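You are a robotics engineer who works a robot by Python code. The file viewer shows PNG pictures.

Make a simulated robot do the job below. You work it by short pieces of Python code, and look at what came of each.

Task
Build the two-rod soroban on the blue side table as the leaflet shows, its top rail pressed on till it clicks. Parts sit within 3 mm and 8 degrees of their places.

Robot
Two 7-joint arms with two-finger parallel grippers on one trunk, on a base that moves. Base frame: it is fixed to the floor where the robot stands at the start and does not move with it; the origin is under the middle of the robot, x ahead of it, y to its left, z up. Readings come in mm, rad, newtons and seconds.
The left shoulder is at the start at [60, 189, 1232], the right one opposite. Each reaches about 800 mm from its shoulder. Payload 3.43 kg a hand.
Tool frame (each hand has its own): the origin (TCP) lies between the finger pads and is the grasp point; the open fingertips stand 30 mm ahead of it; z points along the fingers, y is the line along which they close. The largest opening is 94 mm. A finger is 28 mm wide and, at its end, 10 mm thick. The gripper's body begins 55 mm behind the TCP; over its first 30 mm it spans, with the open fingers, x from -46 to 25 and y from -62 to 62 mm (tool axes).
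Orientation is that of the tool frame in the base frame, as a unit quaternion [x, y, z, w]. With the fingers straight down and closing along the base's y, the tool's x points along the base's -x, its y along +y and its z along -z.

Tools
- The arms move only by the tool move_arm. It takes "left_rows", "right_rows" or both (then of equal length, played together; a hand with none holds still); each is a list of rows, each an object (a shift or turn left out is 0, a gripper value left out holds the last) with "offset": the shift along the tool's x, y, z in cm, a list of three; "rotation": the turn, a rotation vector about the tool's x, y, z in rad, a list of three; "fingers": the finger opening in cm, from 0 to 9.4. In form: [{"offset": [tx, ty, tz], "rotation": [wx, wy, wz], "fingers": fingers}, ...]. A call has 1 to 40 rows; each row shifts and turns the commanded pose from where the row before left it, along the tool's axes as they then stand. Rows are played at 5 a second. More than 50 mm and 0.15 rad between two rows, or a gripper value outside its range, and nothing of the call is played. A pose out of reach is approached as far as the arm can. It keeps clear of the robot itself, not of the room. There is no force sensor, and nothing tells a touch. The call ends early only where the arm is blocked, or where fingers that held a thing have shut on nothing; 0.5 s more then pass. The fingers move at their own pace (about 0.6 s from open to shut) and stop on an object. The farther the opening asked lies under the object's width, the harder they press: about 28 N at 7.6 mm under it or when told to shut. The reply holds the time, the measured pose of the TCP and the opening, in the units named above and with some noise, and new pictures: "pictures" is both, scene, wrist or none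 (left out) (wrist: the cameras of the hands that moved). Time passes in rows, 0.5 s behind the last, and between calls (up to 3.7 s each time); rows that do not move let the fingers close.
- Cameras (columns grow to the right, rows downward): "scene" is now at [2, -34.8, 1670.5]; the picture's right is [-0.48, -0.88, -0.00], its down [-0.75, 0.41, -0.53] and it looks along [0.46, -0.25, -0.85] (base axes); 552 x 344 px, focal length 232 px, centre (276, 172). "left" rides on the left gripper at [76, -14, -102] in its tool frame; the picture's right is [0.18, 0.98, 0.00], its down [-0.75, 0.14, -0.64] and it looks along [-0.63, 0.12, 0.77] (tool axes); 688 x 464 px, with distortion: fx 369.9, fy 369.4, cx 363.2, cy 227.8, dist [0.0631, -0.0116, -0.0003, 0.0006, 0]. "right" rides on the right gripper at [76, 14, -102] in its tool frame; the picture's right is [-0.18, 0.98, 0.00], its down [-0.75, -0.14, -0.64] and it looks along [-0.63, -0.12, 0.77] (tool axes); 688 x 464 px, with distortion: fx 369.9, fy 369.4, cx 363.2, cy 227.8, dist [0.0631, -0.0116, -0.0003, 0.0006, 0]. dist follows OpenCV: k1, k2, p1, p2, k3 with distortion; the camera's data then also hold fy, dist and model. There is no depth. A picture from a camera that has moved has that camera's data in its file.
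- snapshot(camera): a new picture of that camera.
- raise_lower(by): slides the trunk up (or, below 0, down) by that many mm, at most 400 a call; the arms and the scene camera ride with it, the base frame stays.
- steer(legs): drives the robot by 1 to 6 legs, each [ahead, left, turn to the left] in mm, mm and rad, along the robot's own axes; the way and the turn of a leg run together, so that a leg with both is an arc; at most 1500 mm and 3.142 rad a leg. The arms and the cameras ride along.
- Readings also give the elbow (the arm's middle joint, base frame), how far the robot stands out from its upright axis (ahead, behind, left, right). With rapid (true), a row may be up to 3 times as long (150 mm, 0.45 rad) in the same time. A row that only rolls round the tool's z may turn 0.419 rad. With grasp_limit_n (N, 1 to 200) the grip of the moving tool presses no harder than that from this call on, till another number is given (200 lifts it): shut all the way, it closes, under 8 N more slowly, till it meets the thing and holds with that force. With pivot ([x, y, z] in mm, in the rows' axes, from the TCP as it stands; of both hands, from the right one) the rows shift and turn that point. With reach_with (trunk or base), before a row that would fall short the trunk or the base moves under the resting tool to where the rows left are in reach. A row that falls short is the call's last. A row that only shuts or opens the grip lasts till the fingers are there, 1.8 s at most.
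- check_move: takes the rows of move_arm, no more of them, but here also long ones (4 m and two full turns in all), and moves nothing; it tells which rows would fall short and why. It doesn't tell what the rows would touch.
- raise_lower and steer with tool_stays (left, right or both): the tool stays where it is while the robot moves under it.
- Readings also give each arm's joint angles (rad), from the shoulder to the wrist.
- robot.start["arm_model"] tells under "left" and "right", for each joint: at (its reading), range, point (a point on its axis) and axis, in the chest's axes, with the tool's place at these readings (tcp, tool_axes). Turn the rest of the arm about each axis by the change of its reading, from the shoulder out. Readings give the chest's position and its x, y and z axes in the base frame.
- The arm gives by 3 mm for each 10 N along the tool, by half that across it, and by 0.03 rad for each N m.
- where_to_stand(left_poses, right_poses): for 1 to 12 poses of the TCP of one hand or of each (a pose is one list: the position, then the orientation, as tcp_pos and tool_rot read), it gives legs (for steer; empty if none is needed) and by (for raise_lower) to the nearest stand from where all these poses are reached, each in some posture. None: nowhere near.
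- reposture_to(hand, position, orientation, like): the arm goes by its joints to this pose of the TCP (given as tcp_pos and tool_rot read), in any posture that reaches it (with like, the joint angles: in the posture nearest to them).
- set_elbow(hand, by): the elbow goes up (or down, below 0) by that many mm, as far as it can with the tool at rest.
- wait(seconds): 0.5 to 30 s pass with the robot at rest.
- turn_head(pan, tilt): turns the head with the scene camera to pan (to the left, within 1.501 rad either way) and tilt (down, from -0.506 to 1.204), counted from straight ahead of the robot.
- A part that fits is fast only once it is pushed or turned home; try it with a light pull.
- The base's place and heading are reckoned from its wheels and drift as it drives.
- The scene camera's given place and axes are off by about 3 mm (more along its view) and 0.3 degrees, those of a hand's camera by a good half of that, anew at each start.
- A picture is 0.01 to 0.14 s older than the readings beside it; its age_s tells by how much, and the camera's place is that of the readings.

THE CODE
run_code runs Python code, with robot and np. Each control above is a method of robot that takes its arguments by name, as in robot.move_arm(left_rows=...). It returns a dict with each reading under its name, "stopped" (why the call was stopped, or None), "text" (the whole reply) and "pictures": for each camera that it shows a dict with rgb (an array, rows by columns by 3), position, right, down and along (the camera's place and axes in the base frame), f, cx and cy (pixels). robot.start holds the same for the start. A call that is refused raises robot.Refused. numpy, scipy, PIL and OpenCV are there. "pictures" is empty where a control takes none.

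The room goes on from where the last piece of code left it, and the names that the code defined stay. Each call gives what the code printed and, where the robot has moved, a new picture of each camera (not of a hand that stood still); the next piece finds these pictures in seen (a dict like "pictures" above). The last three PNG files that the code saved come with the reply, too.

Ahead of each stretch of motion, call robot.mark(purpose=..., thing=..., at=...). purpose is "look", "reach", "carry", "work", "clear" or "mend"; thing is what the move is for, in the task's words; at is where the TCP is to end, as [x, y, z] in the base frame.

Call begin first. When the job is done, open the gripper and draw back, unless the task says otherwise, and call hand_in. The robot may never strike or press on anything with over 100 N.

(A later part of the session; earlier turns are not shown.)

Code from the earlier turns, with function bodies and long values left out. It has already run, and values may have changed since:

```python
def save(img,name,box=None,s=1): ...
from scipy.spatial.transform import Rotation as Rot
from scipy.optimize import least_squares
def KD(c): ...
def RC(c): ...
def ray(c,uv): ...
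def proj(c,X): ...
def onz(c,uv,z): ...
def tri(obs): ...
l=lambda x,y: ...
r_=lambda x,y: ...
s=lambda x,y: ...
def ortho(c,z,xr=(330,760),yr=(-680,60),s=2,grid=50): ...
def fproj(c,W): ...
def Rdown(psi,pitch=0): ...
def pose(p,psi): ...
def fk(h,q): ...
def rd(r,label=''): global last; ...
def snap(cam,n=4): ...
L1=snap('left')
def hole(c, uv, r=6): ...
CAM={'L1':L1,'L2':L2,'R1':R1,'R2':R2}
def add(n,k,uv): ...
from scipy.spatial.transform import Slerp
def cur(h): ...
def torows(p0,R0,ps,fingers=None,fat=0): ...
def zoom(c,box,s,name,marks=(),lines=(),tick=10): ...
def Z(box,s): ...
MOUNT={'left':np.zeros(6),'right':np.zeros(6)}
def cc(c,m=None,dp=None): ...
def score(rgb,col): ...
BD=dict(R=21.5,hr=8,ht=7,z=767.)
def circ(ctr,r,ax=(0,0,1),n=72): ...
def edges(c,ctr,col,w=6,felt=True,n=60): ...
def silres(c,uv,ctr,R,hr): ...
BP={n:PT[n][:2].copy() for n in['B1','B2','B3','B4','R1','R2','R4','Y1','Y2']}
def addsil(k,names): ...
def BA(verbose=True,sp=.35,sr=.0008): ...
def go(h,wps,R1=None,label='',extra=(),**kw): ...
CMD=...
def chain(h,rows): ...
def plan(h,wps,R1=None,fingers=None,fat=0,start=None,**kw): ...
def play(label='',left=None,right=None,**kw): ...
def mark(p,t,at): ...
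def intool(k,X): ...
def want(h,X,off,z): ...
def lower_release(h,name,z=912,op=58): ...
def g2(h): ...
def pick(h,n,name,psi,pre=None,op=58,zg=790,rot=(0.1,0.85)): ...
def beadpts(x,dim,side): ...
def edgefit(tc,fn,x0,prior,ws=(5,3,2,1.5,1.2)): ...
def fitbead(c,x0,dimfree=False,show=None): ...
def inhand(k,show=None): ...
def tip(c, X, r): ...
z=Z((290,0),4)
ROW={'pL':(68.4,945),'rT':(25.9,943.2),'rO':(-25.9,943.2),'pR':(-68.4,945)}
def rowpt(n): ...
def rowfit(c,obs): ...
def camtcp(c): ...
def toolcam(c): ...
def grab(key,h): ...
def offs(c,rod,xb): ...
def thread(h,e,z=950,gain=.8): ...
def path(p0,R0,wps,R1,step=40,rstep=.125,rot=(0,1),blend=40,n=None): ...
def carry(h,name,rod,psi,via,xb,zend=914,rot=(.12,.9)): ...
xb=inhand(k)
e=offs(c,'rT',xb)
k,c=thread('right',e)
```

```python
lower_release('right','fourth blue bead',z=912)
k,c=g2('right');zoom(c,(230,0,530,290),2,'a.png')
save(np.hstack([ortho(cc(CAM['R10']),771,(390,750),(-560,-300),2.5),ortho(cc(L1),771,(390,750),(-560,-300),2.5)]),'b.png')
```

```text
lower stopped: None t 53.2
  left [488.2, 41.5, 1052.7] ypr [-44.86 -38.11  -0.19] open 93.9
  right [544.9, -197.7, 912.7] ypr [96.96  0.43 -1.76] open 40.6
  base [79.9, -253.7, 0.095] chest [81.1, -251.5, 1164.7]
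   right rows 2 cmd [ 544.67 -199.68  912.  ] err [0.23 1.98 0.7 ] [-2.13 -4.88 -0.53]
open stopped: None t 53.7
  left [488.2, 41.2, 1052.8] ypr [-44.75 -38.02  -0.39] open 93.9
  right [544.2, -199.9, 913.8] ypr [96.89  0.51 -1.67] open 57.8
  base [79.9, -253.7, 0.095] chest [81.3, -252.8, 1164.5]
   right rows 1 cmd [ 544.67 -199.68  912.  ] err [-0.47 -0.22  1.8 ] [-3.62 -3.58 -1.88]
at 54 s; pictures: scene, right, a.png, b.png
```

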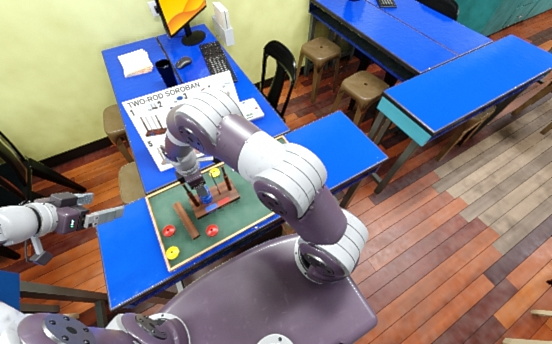

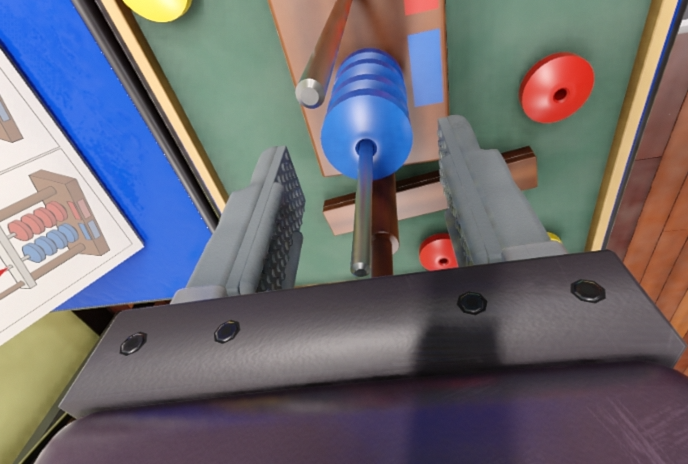

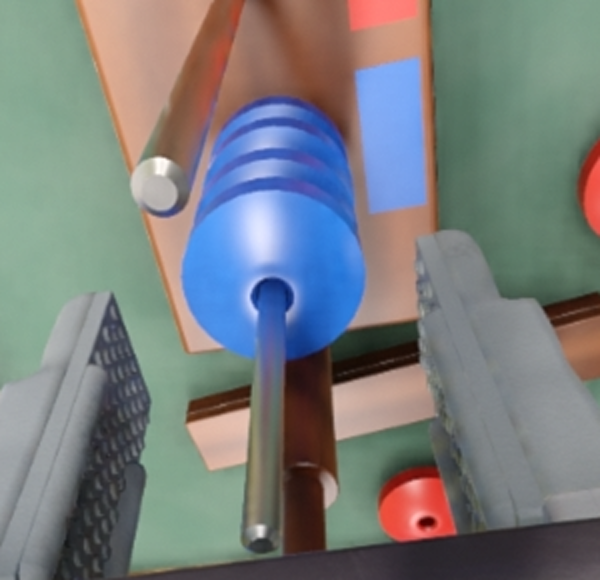

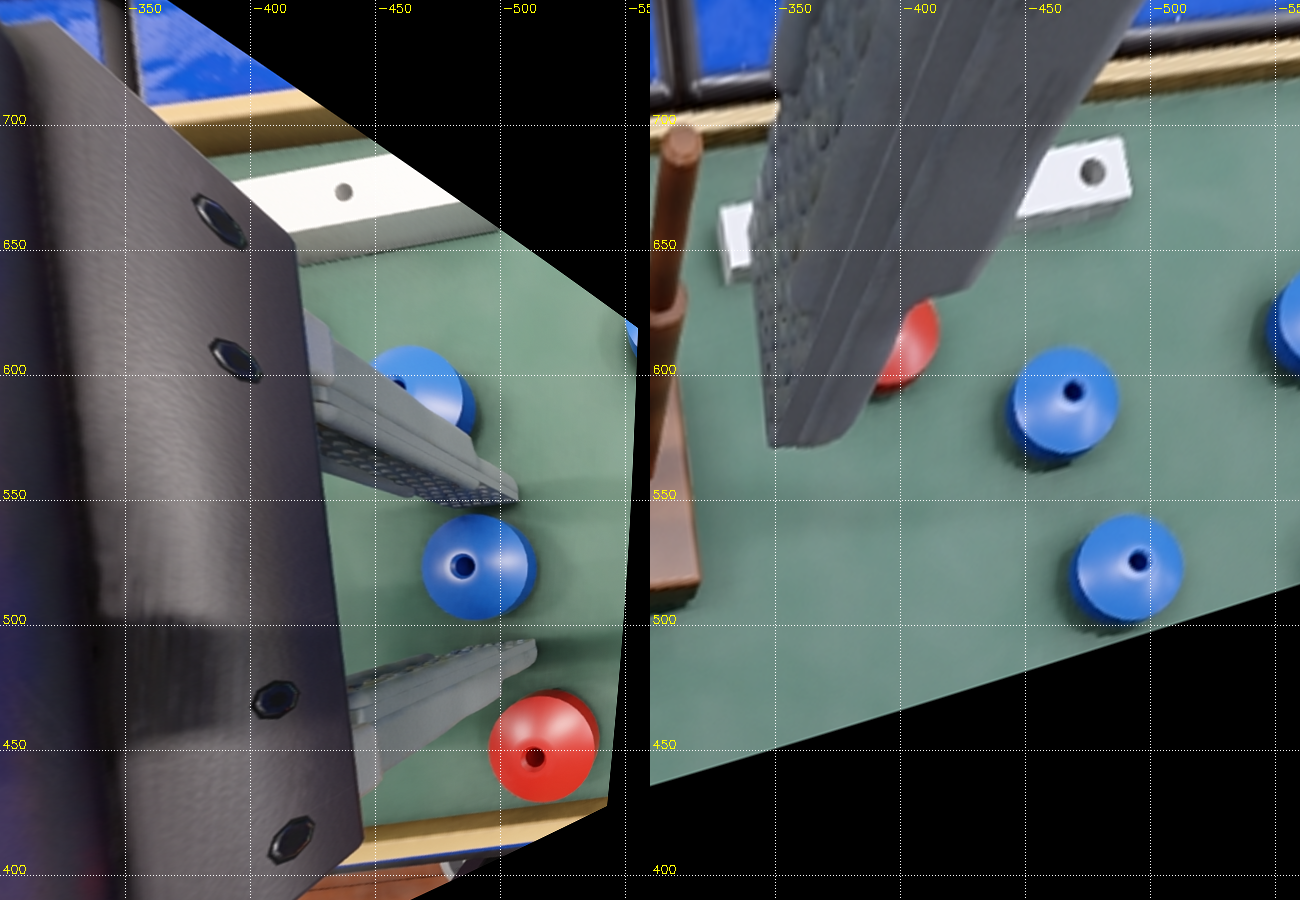

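```python
BP['R3']=np.array([616.5,-395.])
k,c=pick('right','R4','first red bead',22)
xb=inhand(k)
k,c=carry('right','first red bead',rowpt('rO')-[0,1,0],97,(505,-380),xb,rot=(.06,.95))
```

```text
reach stopped: None t 58.2
  left [489.2, 38.6, 1051.4] ypr [-44.81 -38.08  -0.21] open 93.9
  right [446.5, -516.7, 791.6] ypr [21.9  -0.13  0.09] open 57.8
  base [79.9, -253.7, 0.095] chest [81.6, -253.5, 1162.6]
   right rows 17 cmd [ 450.92 -518.51  790.  ] err [-4.42  1.81  1.6 ] [ 2.34 -1.58 -1.73]
bead seen [-2.01  0.95] 42 in tool [-1.87 -2.22 20.33]
close stopped: None t 59.0
  left [489.2, 38.6, 1051.4] ypr [-44.81 -38.08  -0.21] open 93.9
  right [447.5, -516.8, 792.0] ypr [21.9  -0.02  0.11] open 40.7
  base [79.9, -253.7, 0.095] chest [81.6, -253.5, 1162.6]
   right rows 1 cmd [ 450.92 -518.51  790.  ] err [-3.42  1.71  2.  ] [ 1.96  0.38 -1.73]
in hand [-2.03 -0.88 20.14] [-3.09 -0.01] (119, np.float64(0.1754630981532555))
carry stopped: None t 63.0
  left [488.4, 41.3, 1051.6] ypr [-44.75 -38.02  -0.39] open 93.9
  right [550.7, -252.0, 984.1] ypr [96.89  0.27 -3.15] open 40.7
  base [79.9, -253.7, 0.095] chest [81.7, -253.6, 1161.2]
   right rows 15 cmd [ 550.22 -252.86  982.5 ] err [0.48 0.86 1.6 ] [-4.47 -1.65 -1.96]
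bead in tool [-1.99 -0.84 19.98] tilt deg [-3.34 -0.11] 123 0.11
at 63 s; pictures: scene, right, b.png
```

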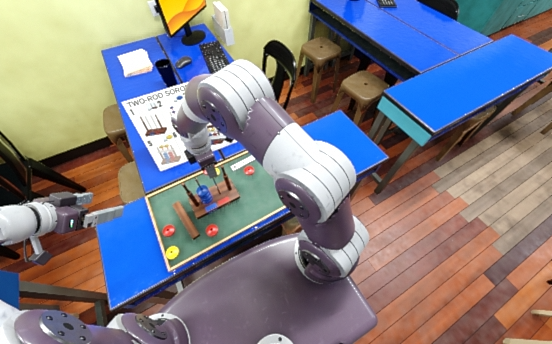

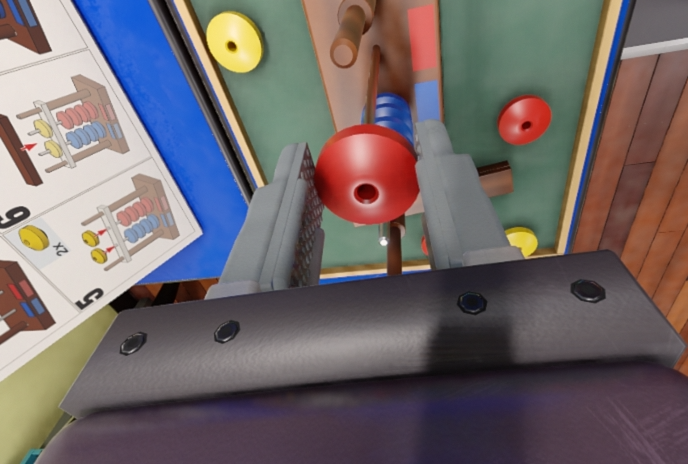

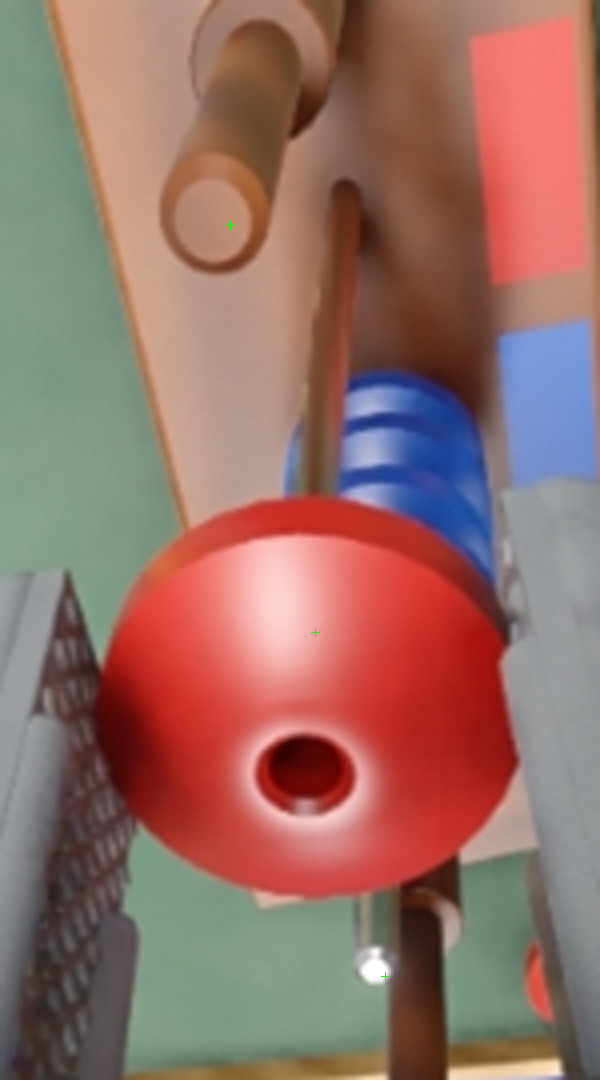

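```python
rowfit(c,dict(pR=z(213,220),rT=z(375,970)));e=offs(c,'rO',xb)
assert np.linalg.norm(e)<3
k,c=thread('right',e)
```

```text
frame [ 550.03 -224.73] 97.31 res [ 0.04 -0.33 -0.04  0.33  0.04]
offset [ 1.68 -0.27] track err [-0.32  0.53  1.56]
thread stopped: None t 64.5
  left [488.6, 41.1, 1051.6] ypr [-44.75 -38.02  -0.39] open 93.9
  right [552.4, -251.3, 952.2] ypr [96.89  0.27 -3.15] open 40.7
  base [79.9, -253.7, 0.095] chest [81.8, -253.8, 1161.2]
   right rows 6 cmd [ 551.56 -253.08  950.  ] err [0.84 1.78 2.2 ] [-4.47 -1.65 -1.96]
bead in tool [-1.99 -0.82 19.98] tilt deg [-3.49 -0.33] 124 0.1
at 65 s; pictures: scene, right, t.png
```

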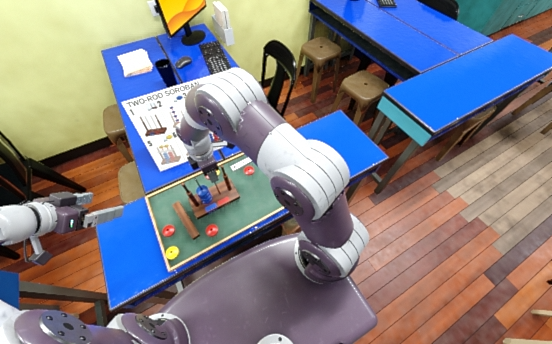

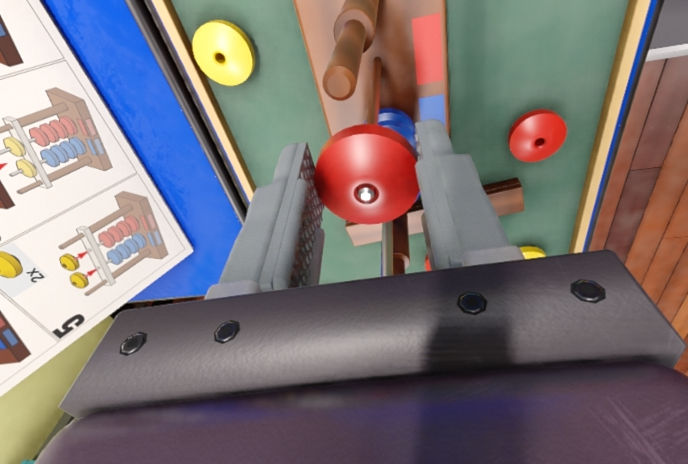

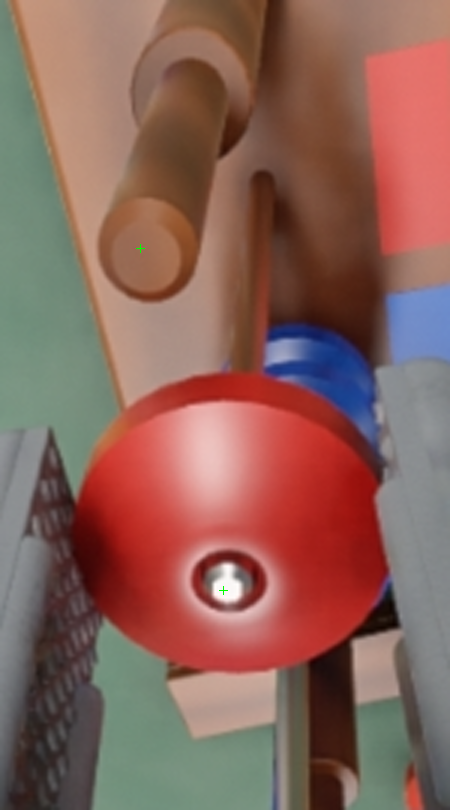

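```python
lower_release('right','first red bead',z=913)
k,c=g2('right');zoom(c,(230,0,530,290),2,'a.png')
k,c=pick('right','R3','second red bead',30,rot=(.15,.9))
xb=inhand(k);zoom(c,(0,0,688,330),1.5,'c.png');kR3=k
k,c=carry('right','second red bead',rowpt('rO')-[0,1,0],97,(608,-376),xb,rot=(.06,.97))
```

```text
lower stopped: None t 65.4
  left [489.5, 40.1, 1052.2] ypr [-44.81 -38.08  -0.21] open 93.9
  right [551.5, -251.1, 914.6] ypr [96.89  0.12 -3.32] open 40.7
  base [79.9, -253.7, 0.095] chest [81.6, -253.1, 1162.5]
   right rows 2 cmd [ 551.56 -253.08  913.  ] err [-0.06  1.98  1.6 ] [-1.47 -4.3  -1.89]
open stopped: None t 65.9
  left [488.8, 41.6, 1052.5] ypr [-44.77 -38.12  -0.34] open 93.9
  right [551.5, -249.2, 913.9] ypr [97.05  0.29 -3.31] open 57.6
  base [79.9, -253.6, 0.095] chest [81.0, -252.2, 1163.0]
   right rows 1 cmd [ 551.56 -253.08  913.  ] err [-0.06  3.88  0.9 ] [-4.37 -4.47  0.86]
reach stopped: None t 69.8
  left [488.6, 40.5, 1054.2] ypr [-44.86 -38.03  -0.09] open 93.9
  right [615.6, -393.5, 793.2] ypr [29.91  0.08  0.14] open 57.6
  base [79.9, -253.7, 0.095] chest [82.1, -252.5, 1161.8]
   right rows 16 cmd [ 616.5 -395.   790. ] err [-0.9  1.5  3.2] [ 1.41  2.45 -1.62]
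bead seen [-0.68  1.59] 52 in tool [-0.31 -0.95 21.84]
close stopped: None t 70.7
  left [488.7, 40.5, 1054.1] ypr [-44.86 -38.03  -0.09] open 93.9
  right [615.7, -393.4, 793.3] ypr [29.91  0.19  0.17] open 40.7
  base [79.9, -253.7, 0.095] chest [82.2, -252.5, 1161.8]
   right rows 1 cmd [ 616.5 -395.   790. ] err [-0.8  1.6  3.3] [ 0.9   4.38 -1.62]
in hand [-0.9  -0.76 21.14] [-2.65 -0.05] (124, np.float64(0.10238495325455779))
carry stopped: None t 73.9
  left [488.7, 40.9, 1054.1] ypr [-44.81 -38.08  -0.21] open 93.9
  right [549.2, -250.1, 985.4] ypr [97.05  0.08 -2.67] open 40.7
  base [79.9, -253.7, 0.095] chest [81.8, -252.1, 1161.8]
   right rows 14 cmd [ 551.71 -252.51  982.5 ] err [-2.51  2.41  2.9 ] [-0.6  -0.52  0.97]
bead in tool [-1.21 -0.79 21.74] tilt deg [-2.33 -0.12] 124 0.11
at 74 s; pictures: scene, right, a.png, c.png, b.png
```

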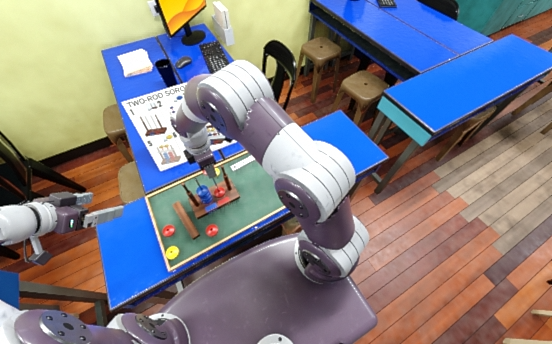

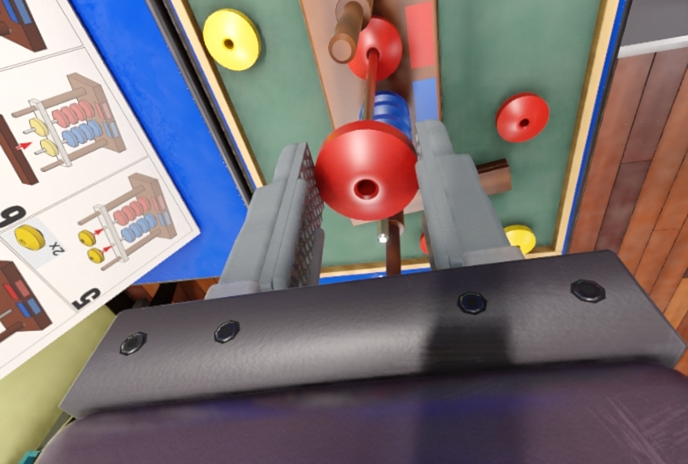

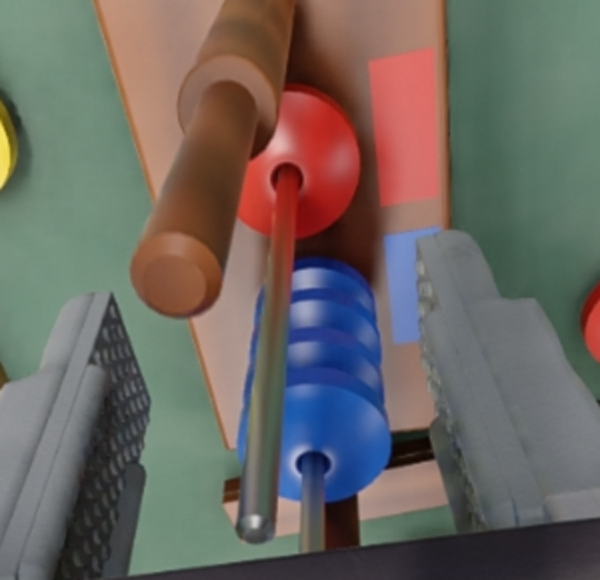

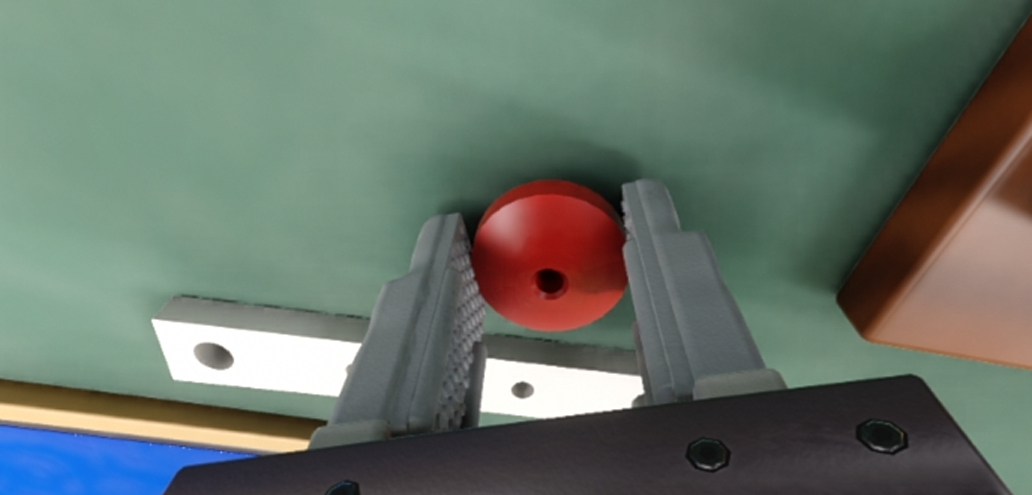

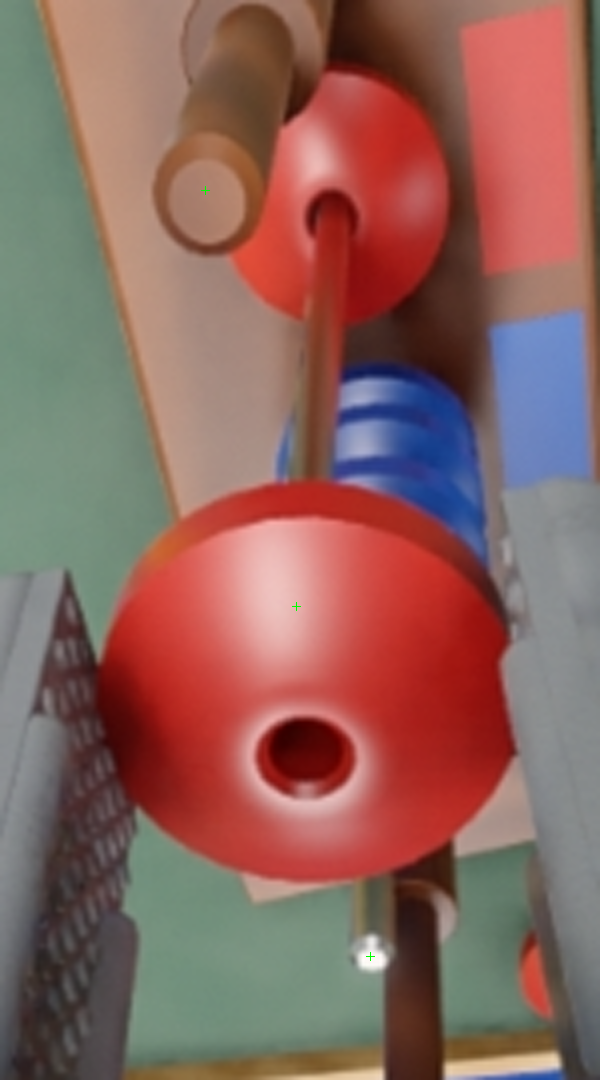

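```python
rowfit(c,dict(pR=z(206,201),rT=z(372,958)));e=offs(c,'rO',xb)
assert np.linalg.norm(e)<3
k,c=thread('right',e)
```

```text
frame [ 549.86 -224.06] 97.46 res [ 0.02 -0.22 -0.02  0.22  0.04]
offset [ 1.95 -0.33] track err [-2.11  2.05  2.7 ]
thread stopped: None t 75.4
  left [488.6, 41.0, 1054.0] ypr [-44.81 -38.08  -0.21] open 93.9
  right [551.9, -250.8, 951.7] ypr [97.05  0.08 -2.67] open 40.7
  base [79.9, -253.7, 0.095] chest [80.8, -253.3, 1162.0]
   right rows 6 cmd [ 553.28 -252.77  950.  ] err [-1.38  1.97  1.7 ] [-0.6  -0.52  0.97]
bead in tool [-1.2  -0.77 21.68] tilt deg [-2.33 -0.49] 123 0.11
at 75 s; pictures: scene, right, t.png
```

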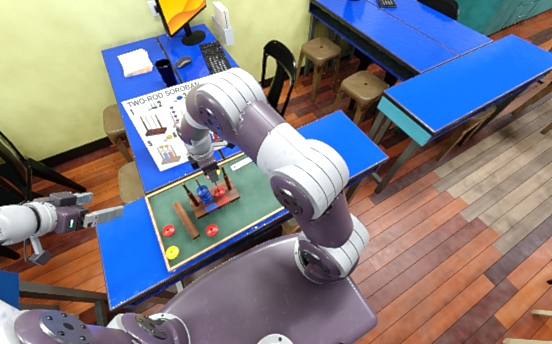

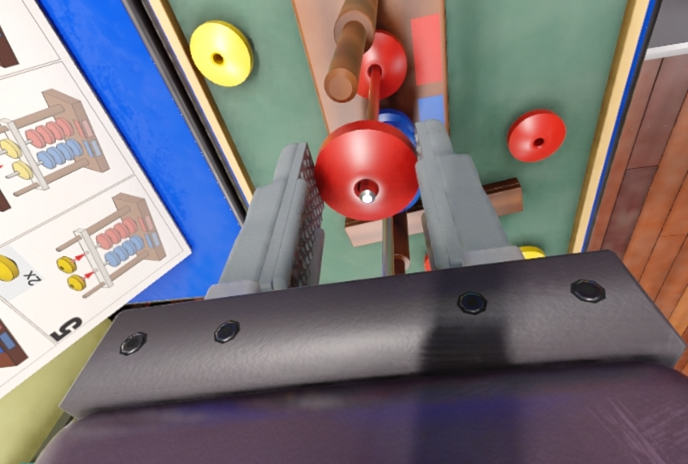

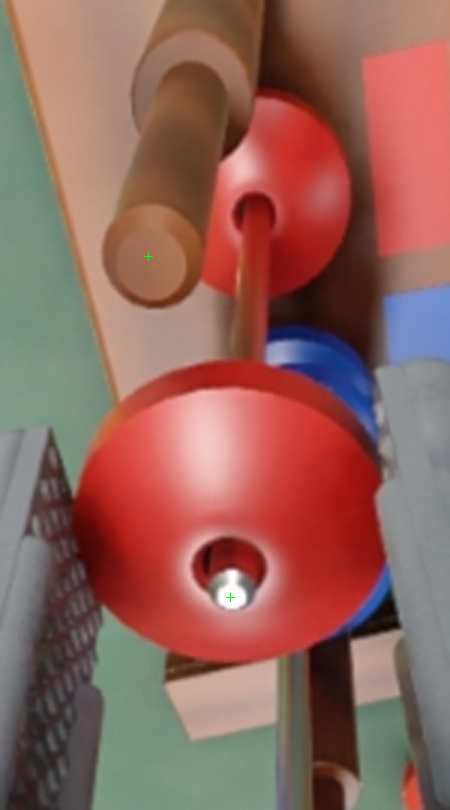

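```python
lower_release('right','second red bead',z=913)
k,c=g2('right');zoom(c,(230,0,530,290),2,'a.png')
p=CMD['right'][0]
rr=plan('right',[[p[0],p[1],1000],[630,-390,1000],[673,-440,885]],Rdown(100),fingers=40,fat=7,blend=[22,40],step=42,rot=(.2,.9))
lr=plan('left',[[489,-30,930],[489,-36,835]],Rdown(-83),fingers=58,n=len(rr),rot=(0,.97))
print(len(rr),max(np.linalg.norm(w['rotation']) for w in lr),robot.check_move(left_rows=lr,right_rows=rr)['text'])
mark('reach','third red bead',[489,-36,790]);play('swap',left=lr,right=rr)
kB,cB=g2('right');kL,cL=g2('left')
save(ortho(cc(cB),770,(620,730),(-520,-300),6,10),'b.png')
save(ortho(cc(cL),771,(360,630),(-200,40),4,20),'c.png')
```

```text
lower stopped: None t 76.3
  left [488.8, 40.9, 1054.0] ypr [-44.81 -38.08  -0.21] open 93.9
  right [552.6, -250.9, 913.7] ypr [97.06  0.02 -2.92] open 40.7
  base [79.9, -253.7, 0.095] chest [81.2, -253.4, 1162.0]
   right rows 2 cmd [ 553.28 -252.77  913.  ] err [-0.68  1.87  0.7 ] [ 1.07 -4.67  1.  ]
open stopped: None t 76.8
  left [488.7, 40.9, 1054.0] ypr [-44.81 -38.08  -0.21] open 93.9
  right [552.1, -250.4, 913.9] ypr [97.06  0.02 -2.92] open 57.8
  base [79.9, -253.7, 0.095] chest [81.1, -253.4, 1162.0]
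   right rows 1 cmd [ 553.28 -252.77  913.  ] err [-1.18  2.37  0.9 ] [ 1.07 -4.67  1.  ]
12 0.10679123456093702 every row is in reach
swap stopped: None t 80.3
  left [488.8, -35.1, 836.6] ypr [-82.87  -0.06  -0.41] open 58.1
  right [672.0, -439.2, 887.7] ypr [99.82 -0.07 -0.09] open 39.6
  base [79.9, -253.7, 0.095] chest [82.9, -254.1, 1162.5]
   left rows 12 cmd [489. -36. 835.] err [-0.2  0.9  1.6] [-1.84  6.97  2.31]
   right rows 12 cmd [ 673. -440.  885.] err [-1.   0.8  2.7] [ 1.53 -1.29 -3.2 ]
Traceback (most recent call last):
  File "code36", line 10, in <module>
    save(ortho(cc(cB),770,(620,730),(-520,-300),6,10),'b.png')
         ~~~~~^^^^^^^^^^^^^^^^^^^^^^^^^^^^^^^^^^^^^^^
  File "code4", line 10, in ortho
    v=int((xr[1]-x)*s);im[v,::3]=255;cv2.putText(im,str(x),(2,v-2),0,.4,(255,255,0),1)
                       ~~^^^^^^^
IndexError: index 660 is out of bounds for axis 0 with size 660
at 80 s; pictures: scene, right, left, a.png
```

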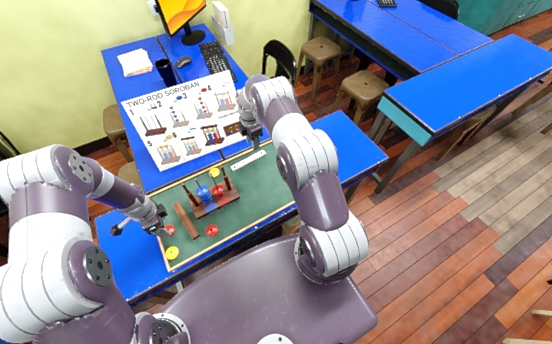

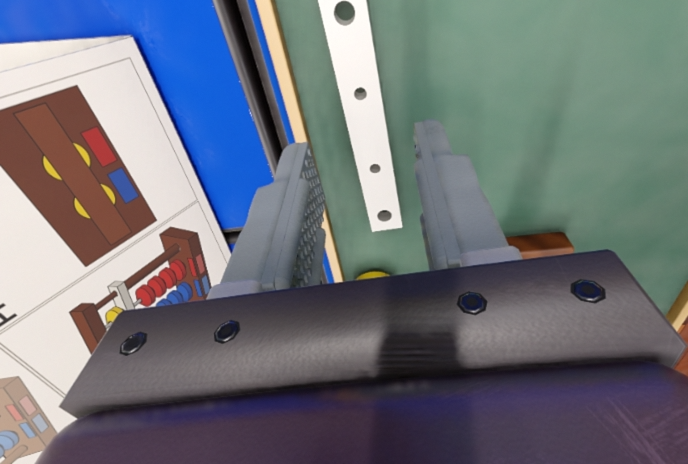

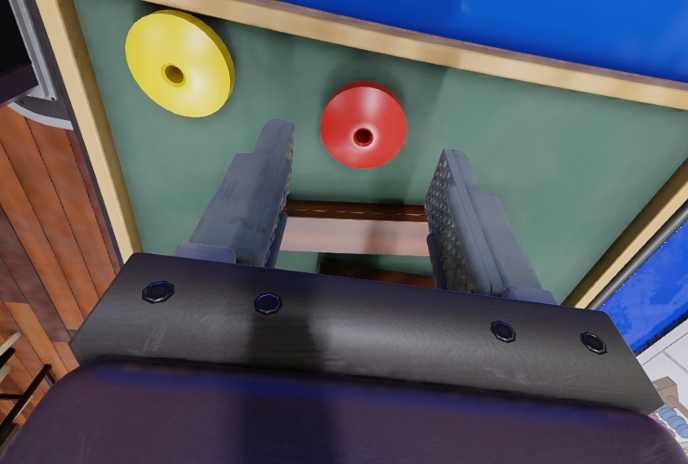

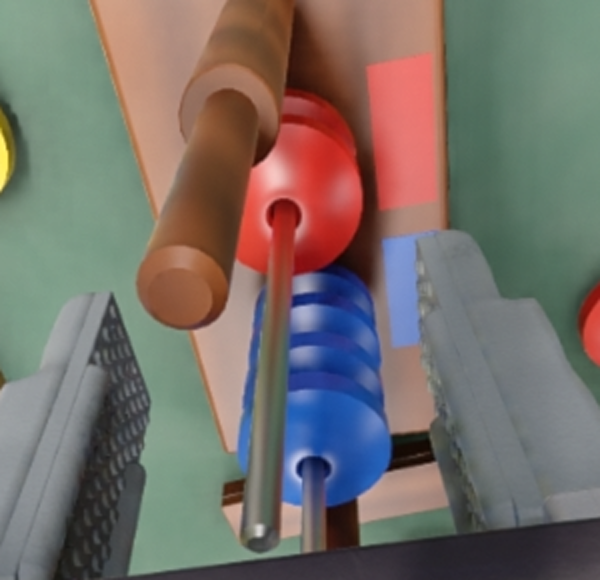

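```python
for n in('R1',):
    x=fitbead(cL,intool(kL,np.r_[BP[n],BD['z']]));print(n,cL['tcp'][0]+cL['tcp'][1].apply(x[:3]),BP[n],BD['z'])
for n in('R1','Y1'):
    c=cc(cL);e=edges(c,np.r_[BP[n],BD['z']],n[0]);s=least_squares(lambda x:silres(c,e,np.r_[x,BD['z']],BD['R'],BD['hr']),BP[n],loss='soft_l1',f_scale=.5);print(n,s.x,BP[n],len(e))
print(MOUNT)
save(ortho(cc(cB),770,(621,730),(-519,-300),6,10),'b.png')
save(ortho(cc(cL),771,(331,630),(-199,40),4,20),'c.png')
```

```text
bead in tool [-0.71  0.13 64.77] tilt deg [-0.35  0.04] 125 0.1
R1 [488.34 -35.52 771.76] [488.8  -36.12] 771.3041823860445
R1 [488.42 -35.83] [488.8  -36.12] 60
Y1 [403.86 -34.32] [404.57 -34.73] 49
{'left': array([-0.66, -0.26, -2.76,  0.  , -0.  ,  0.  ]), 'right': array([-1.09,  0.15, -1.  , -0.  ,  0.  ,  0.  ])}
at 80 s; pictures: b.png, c.png
```

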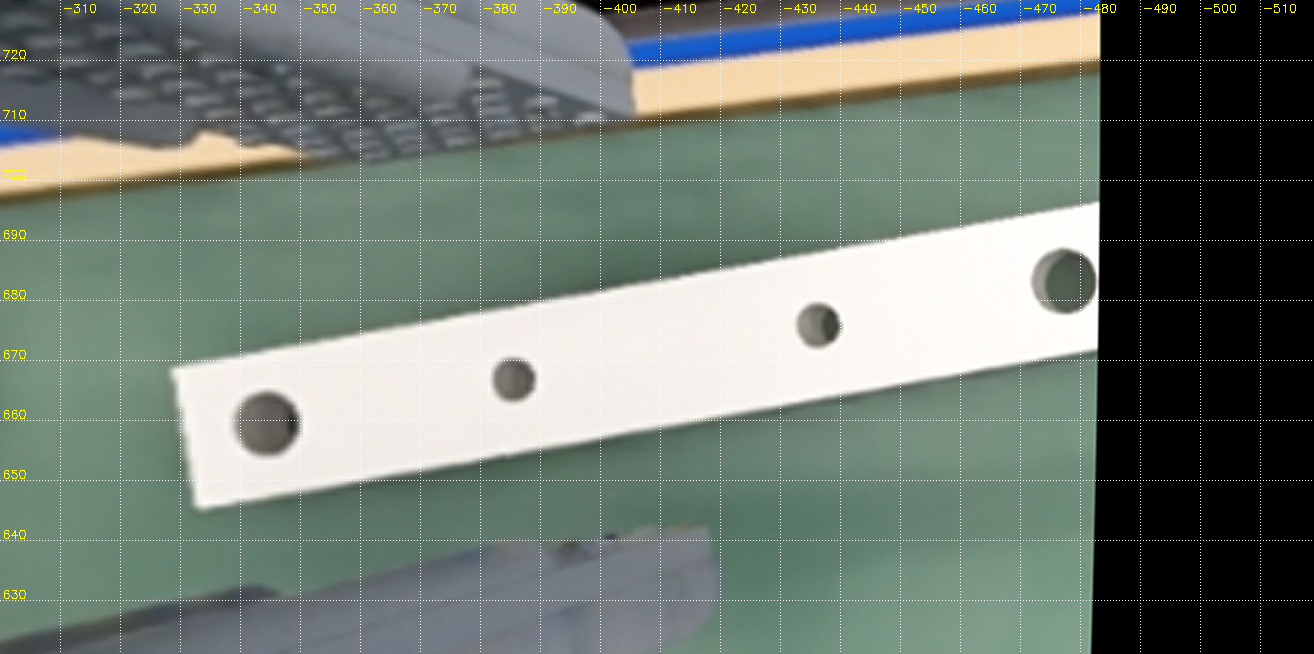

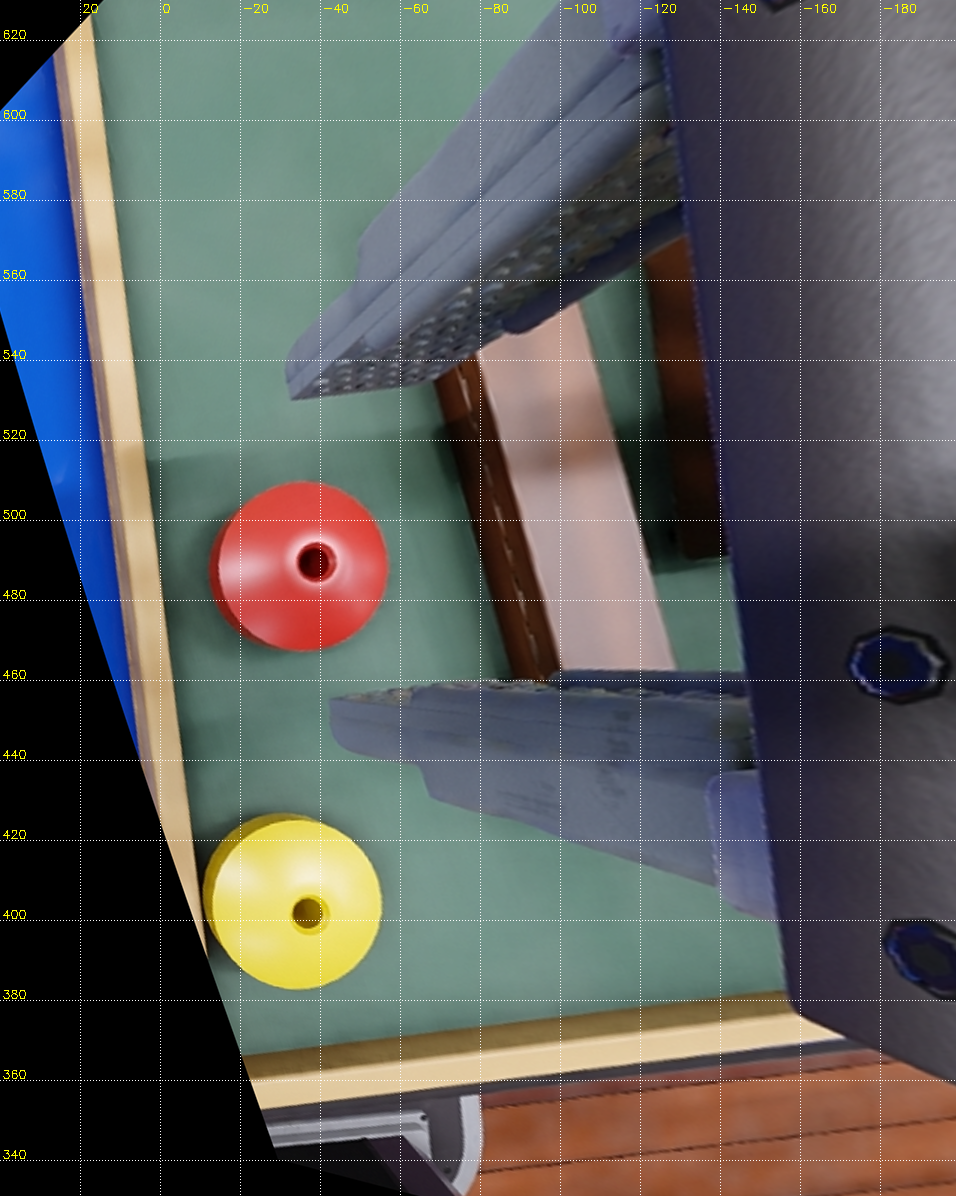

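```python
BP['R1']=np.array([488.6,-36.3])
mark('reach','third red bead',[*BP['R1'],789.5])
play('down',left=plan('left',[[*BP['R1'],789.5]],step=24)+[{'fingers':3.5}])
assert 38<last['left_opening']<44
k,c=g2('left');xb=inhand(k)
k,c=carry('left','third red bead',rowpt('rO'),-83,(505,-80),xb)
kk,cr=g2('right')
```

```text
down stopped: None t 82.0
  left [485.7, -34.5, 792.2] ypr [-82.78  -0.24  -0.1 ] open 40.7
  right [672.0, -439.1, 887.8] ypr [99.82 -0.09  0.07] open 39.6
  base [79.9, -253.7, 0.095] chest [83.0, -254.0, 1162.5]
   left rows 3 cmd [488.6 -36.3 789.5] err [-2.9  1.8  2.7] [-4.32  1.15  3.81]
in hand [ 0.94  0.5  19.97] [ 1.97 -0.01] (123, np.float64(0.13325171683477505))
carry stopped: None t 85.3
  left [551.9, -248.9, 985.3] ypr [-82.94  -0.04   2.03] open 40.7
  right [672.1, -439.7, 887.5] ypr [99.82 -0.09  0.07] open 39.6
  base [79.9, -253.7, 0.095] chest [83.2, -254.8, 1161.8]
   left rows 12 cmd [ 552.16 -250.82  982.5 ] err [-0.26  1.92  2.8 ] [-0.88 -1.13  0.97]
bead in tool [ 0.97  0.47 19.8 ] tilt deg [2.   0.18] 126 0.1
at 85 s; pictures: scene, left, b.png
```

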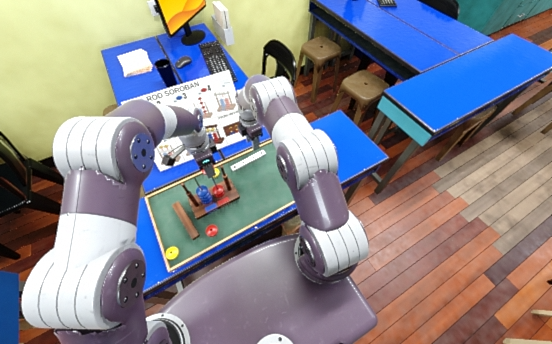

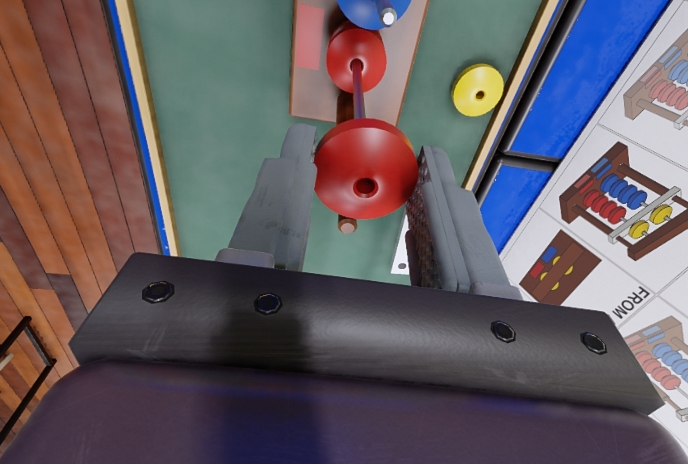

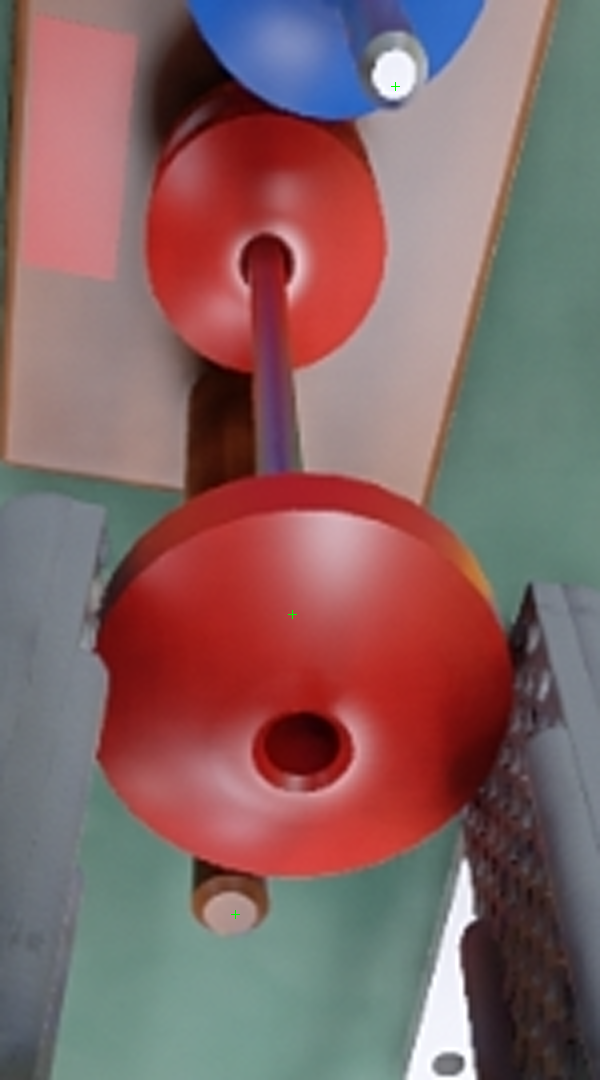

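```python
rowfit(c,dict(rT=z(394,74),pR=z(230,913)));e=offs(c,'rO',xb)
assert np.linalg.norm(e)<3
k,c=thread('left',e)
```

```text
frame [ 549.43 -223.65] 97.24 res [ 0.04 -0.39 -0.04  0.39 -0.06]
offset [-0.02 -1.24] track err [-0.52  1.6   3.11]
thread stopped: None t 86.8
  left [551.0, -249.7, 951.6] ypr [-82.94   0.04   1.95] open 40.7
  right [672.1, -439.7, 887.5] ypr [99.82 -0.09  0.07] open 39.6
  base [79.9, -253.7, 0.095] chest [83.3, -254.9, 1161.8]
   left rows 6 cmd [ 552.14 -251.82  950.  ] err [-1.14  2.12  1.6 ] [0.45 0.37 1.  ]
bead in tool [ 0.94  0.48 19.89] tilt deg [2.24 0.11] 125 0.11
at 87 s; pictures: scene, left, t.png
```

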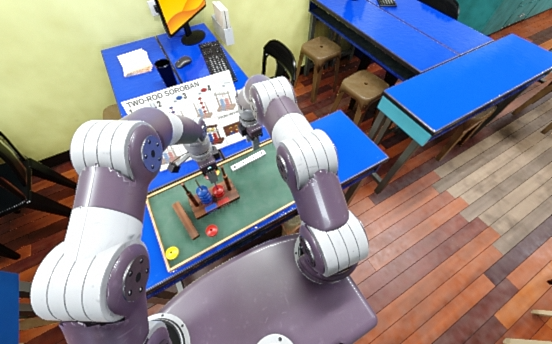

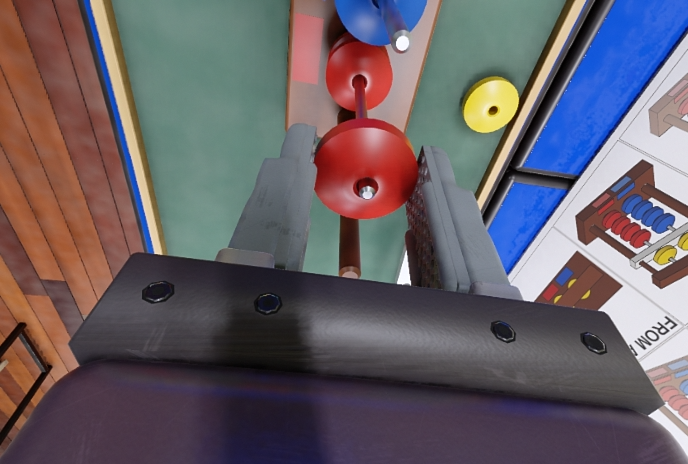

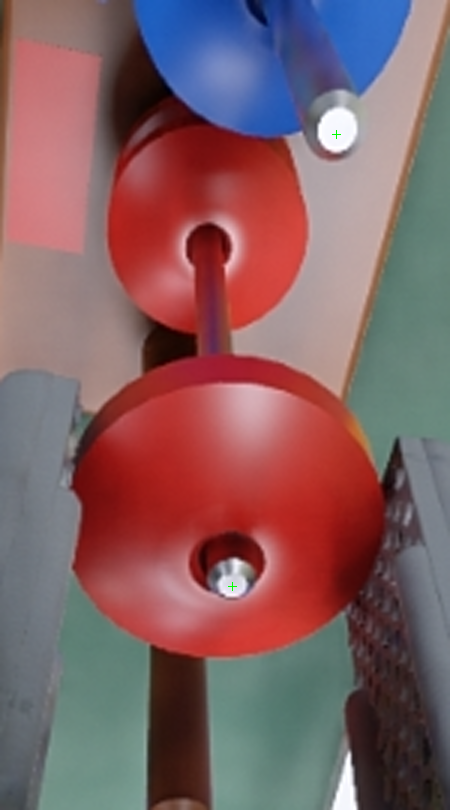

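```python
lower_release('left','third red bead',z=912,op=54)
k,c=g2('left');zoom(c,(230,0,530,290),2,'a.png')
BP['R2']=np.array([428.5,-181.8])
k,c=pick('left','R2','fourth red bead',-83,op=54,zg=789.5)
xb=inhand(k)
k,c=carry('left','fourth red bead',rowpt('rO')-[0,1,0],-83,(445,-190),xb)
```

```text
lower stopped: None t 87.6
  left [550.9, -251.3, 913.5] ypr [-82.95  -0.14   2.27] open 40.7
  right [672.6, -439.7, 886.3] ypr [99.98 -0.09  0.07] open 39.6
  base [79.9, -253.7, 0.095] chest [83.3, -253.7, 1161.9]
   left rows 2 cmd [ 552.14 -251.82  912.  ] err [-1.24  0.52  1.5 ] [-2.03 -5.45  0.94]
open stopped: None t 88.2
  left [549.6, -251.0, 914.2] ypr [-82.86   0.29   1.88] open 54.7
  right [672.0, -439.1, 887.2] ypr [99.98  0.    0.  ] open 39.6
  base [79.9, -253.7, 0.095] chest [83.4, -255.4, 1164.0]
   left rows 1 cmd [ 552.14 -251.82  912.  ] err [-2.54  0.82  2.2 ] [4.57 2.06 2.39]
reach stopped: None t 91.0
  left [425.4, -177.8, 792.9] ypr [-83.1   -0.23  -0.26] open 54.7
  right [674.0, -439.8, 887.4] ypr [99.98  0.    0.  ] open 39.6
  base [79.9, -253.7, 0.095] chest [83.4, -255.2, 1164.0]
   left rows 12 cmd [ 428.5 -181.8  789.5] err [-3.1  4.   3.4] [-4.5   3.98 -1.84]
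bead seen [-2.35  0.95] 55 in tool [-2.81  0.96 21.95]
close stopped: None t 92.0
  left [425.3, -177.9, 793.2] ypr [-83.1   -0.22  -0.42] open 40.7
  right [674.0, -439.8, 887.4] ypr [99.98 -0.09  0.07] open 39.6
  base [79.9, -253.7, 0.095] chest [83.4, -255.2, 1164.0]
   left rows 1 cmd [ 428.5 -181.8  789.5] err [-3.2  3.9  3.7] [-4.67  6.8  -1.84]
in hand [-2.78  0.4  21.64] [ 0.82 -0.16] (126, np.float64(0.1033291428366247))
carry stopped: None t 94.7
  left [549.2, -246.9, 984.9] ypr [-83.11  -0.04   0.65] open 40.7
  right [673.9, -439.9, 887.4] ypr [99.98  0.    0.  ] open 39.6
  base [79.9, -253.7, 0.095] chest [83.4, -255.3, 1164.0]
   left rows 11 cmd [ 551.65 -247.73  982.5 ] err [-2.45  0.83  2.4 ] [-3.82  2.6  -1.86]
bead in tool [-2.73  0.38 21.49] tilt deg [ 0.64 -0.04] 121 0.11
at 95 s; pictures: scene, left, a.png, b.png
```

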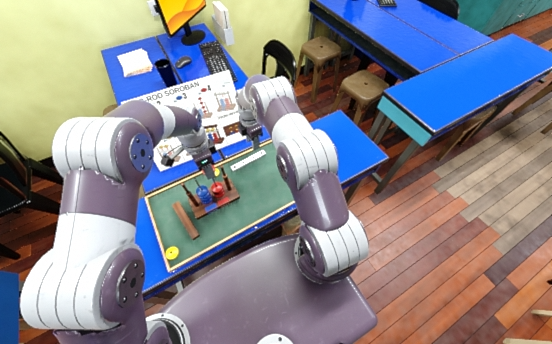

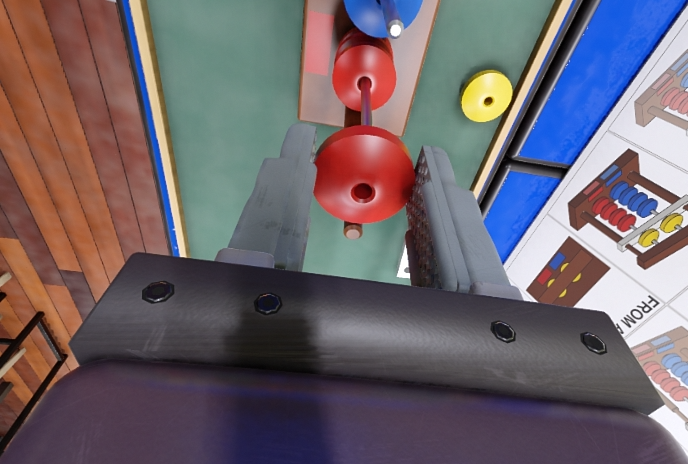

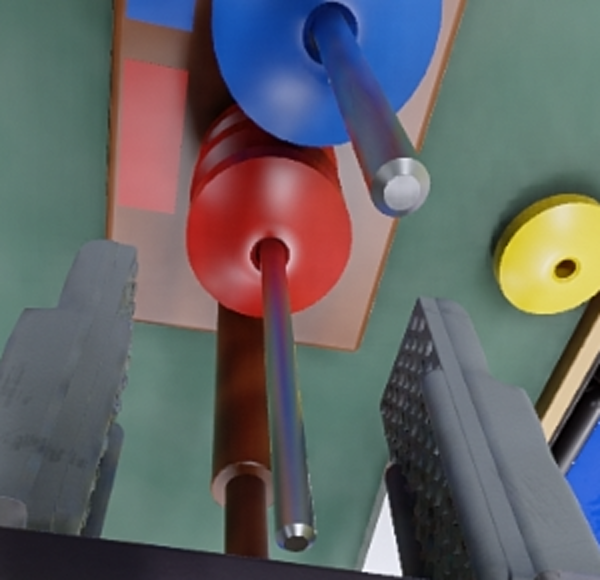

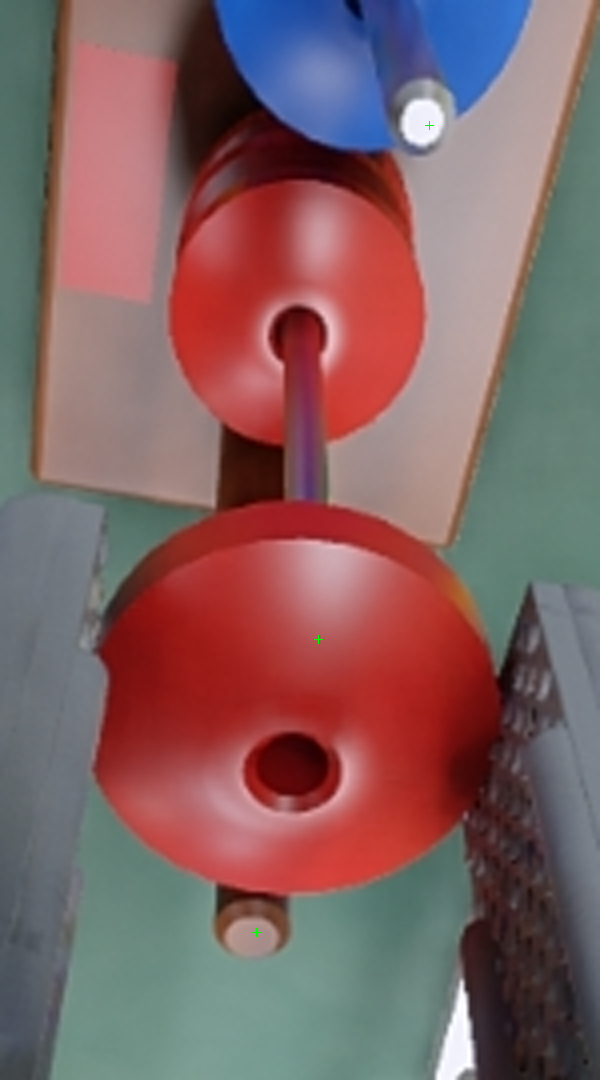

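```python
rowfit(c,dict(rT=z(422,122),pR=z(251,937)));e=offs(c,'rO',xb)
assert np.linalg.norm(e)<3
k,c=thread('left',e)
```

```text
frame [ 548.86 -224.11] 97.32 res [ 0.07 -0.53 -0.07  0.53  0.02]
offset [ 2.71 -0.44] track err [-3.14  1.03  2.87]
thread stopped: None t 96.2
  left [552.0, -246.8, 949.6] ypr [-83.11  -0.04   0.65] open 40.7
  right [674.2, -439.9, 887.2] ypr [99.98 -0.09  0.07] open 39.6
  base [79.9, -253.7, 0.095] chest [83.8, -255.4, 1164.0]
   left rows 6 cmd [ 553.83 -248.08  950.  ] err [-1.83  1.28 -0.4 ] [-3.82  2.6  -1.86]
bead in tool [-2.72  0.37 21.49] tilt deg [0.73 0.05] 123 0.12
at 96 s; pictures: scene, left, t.png
```

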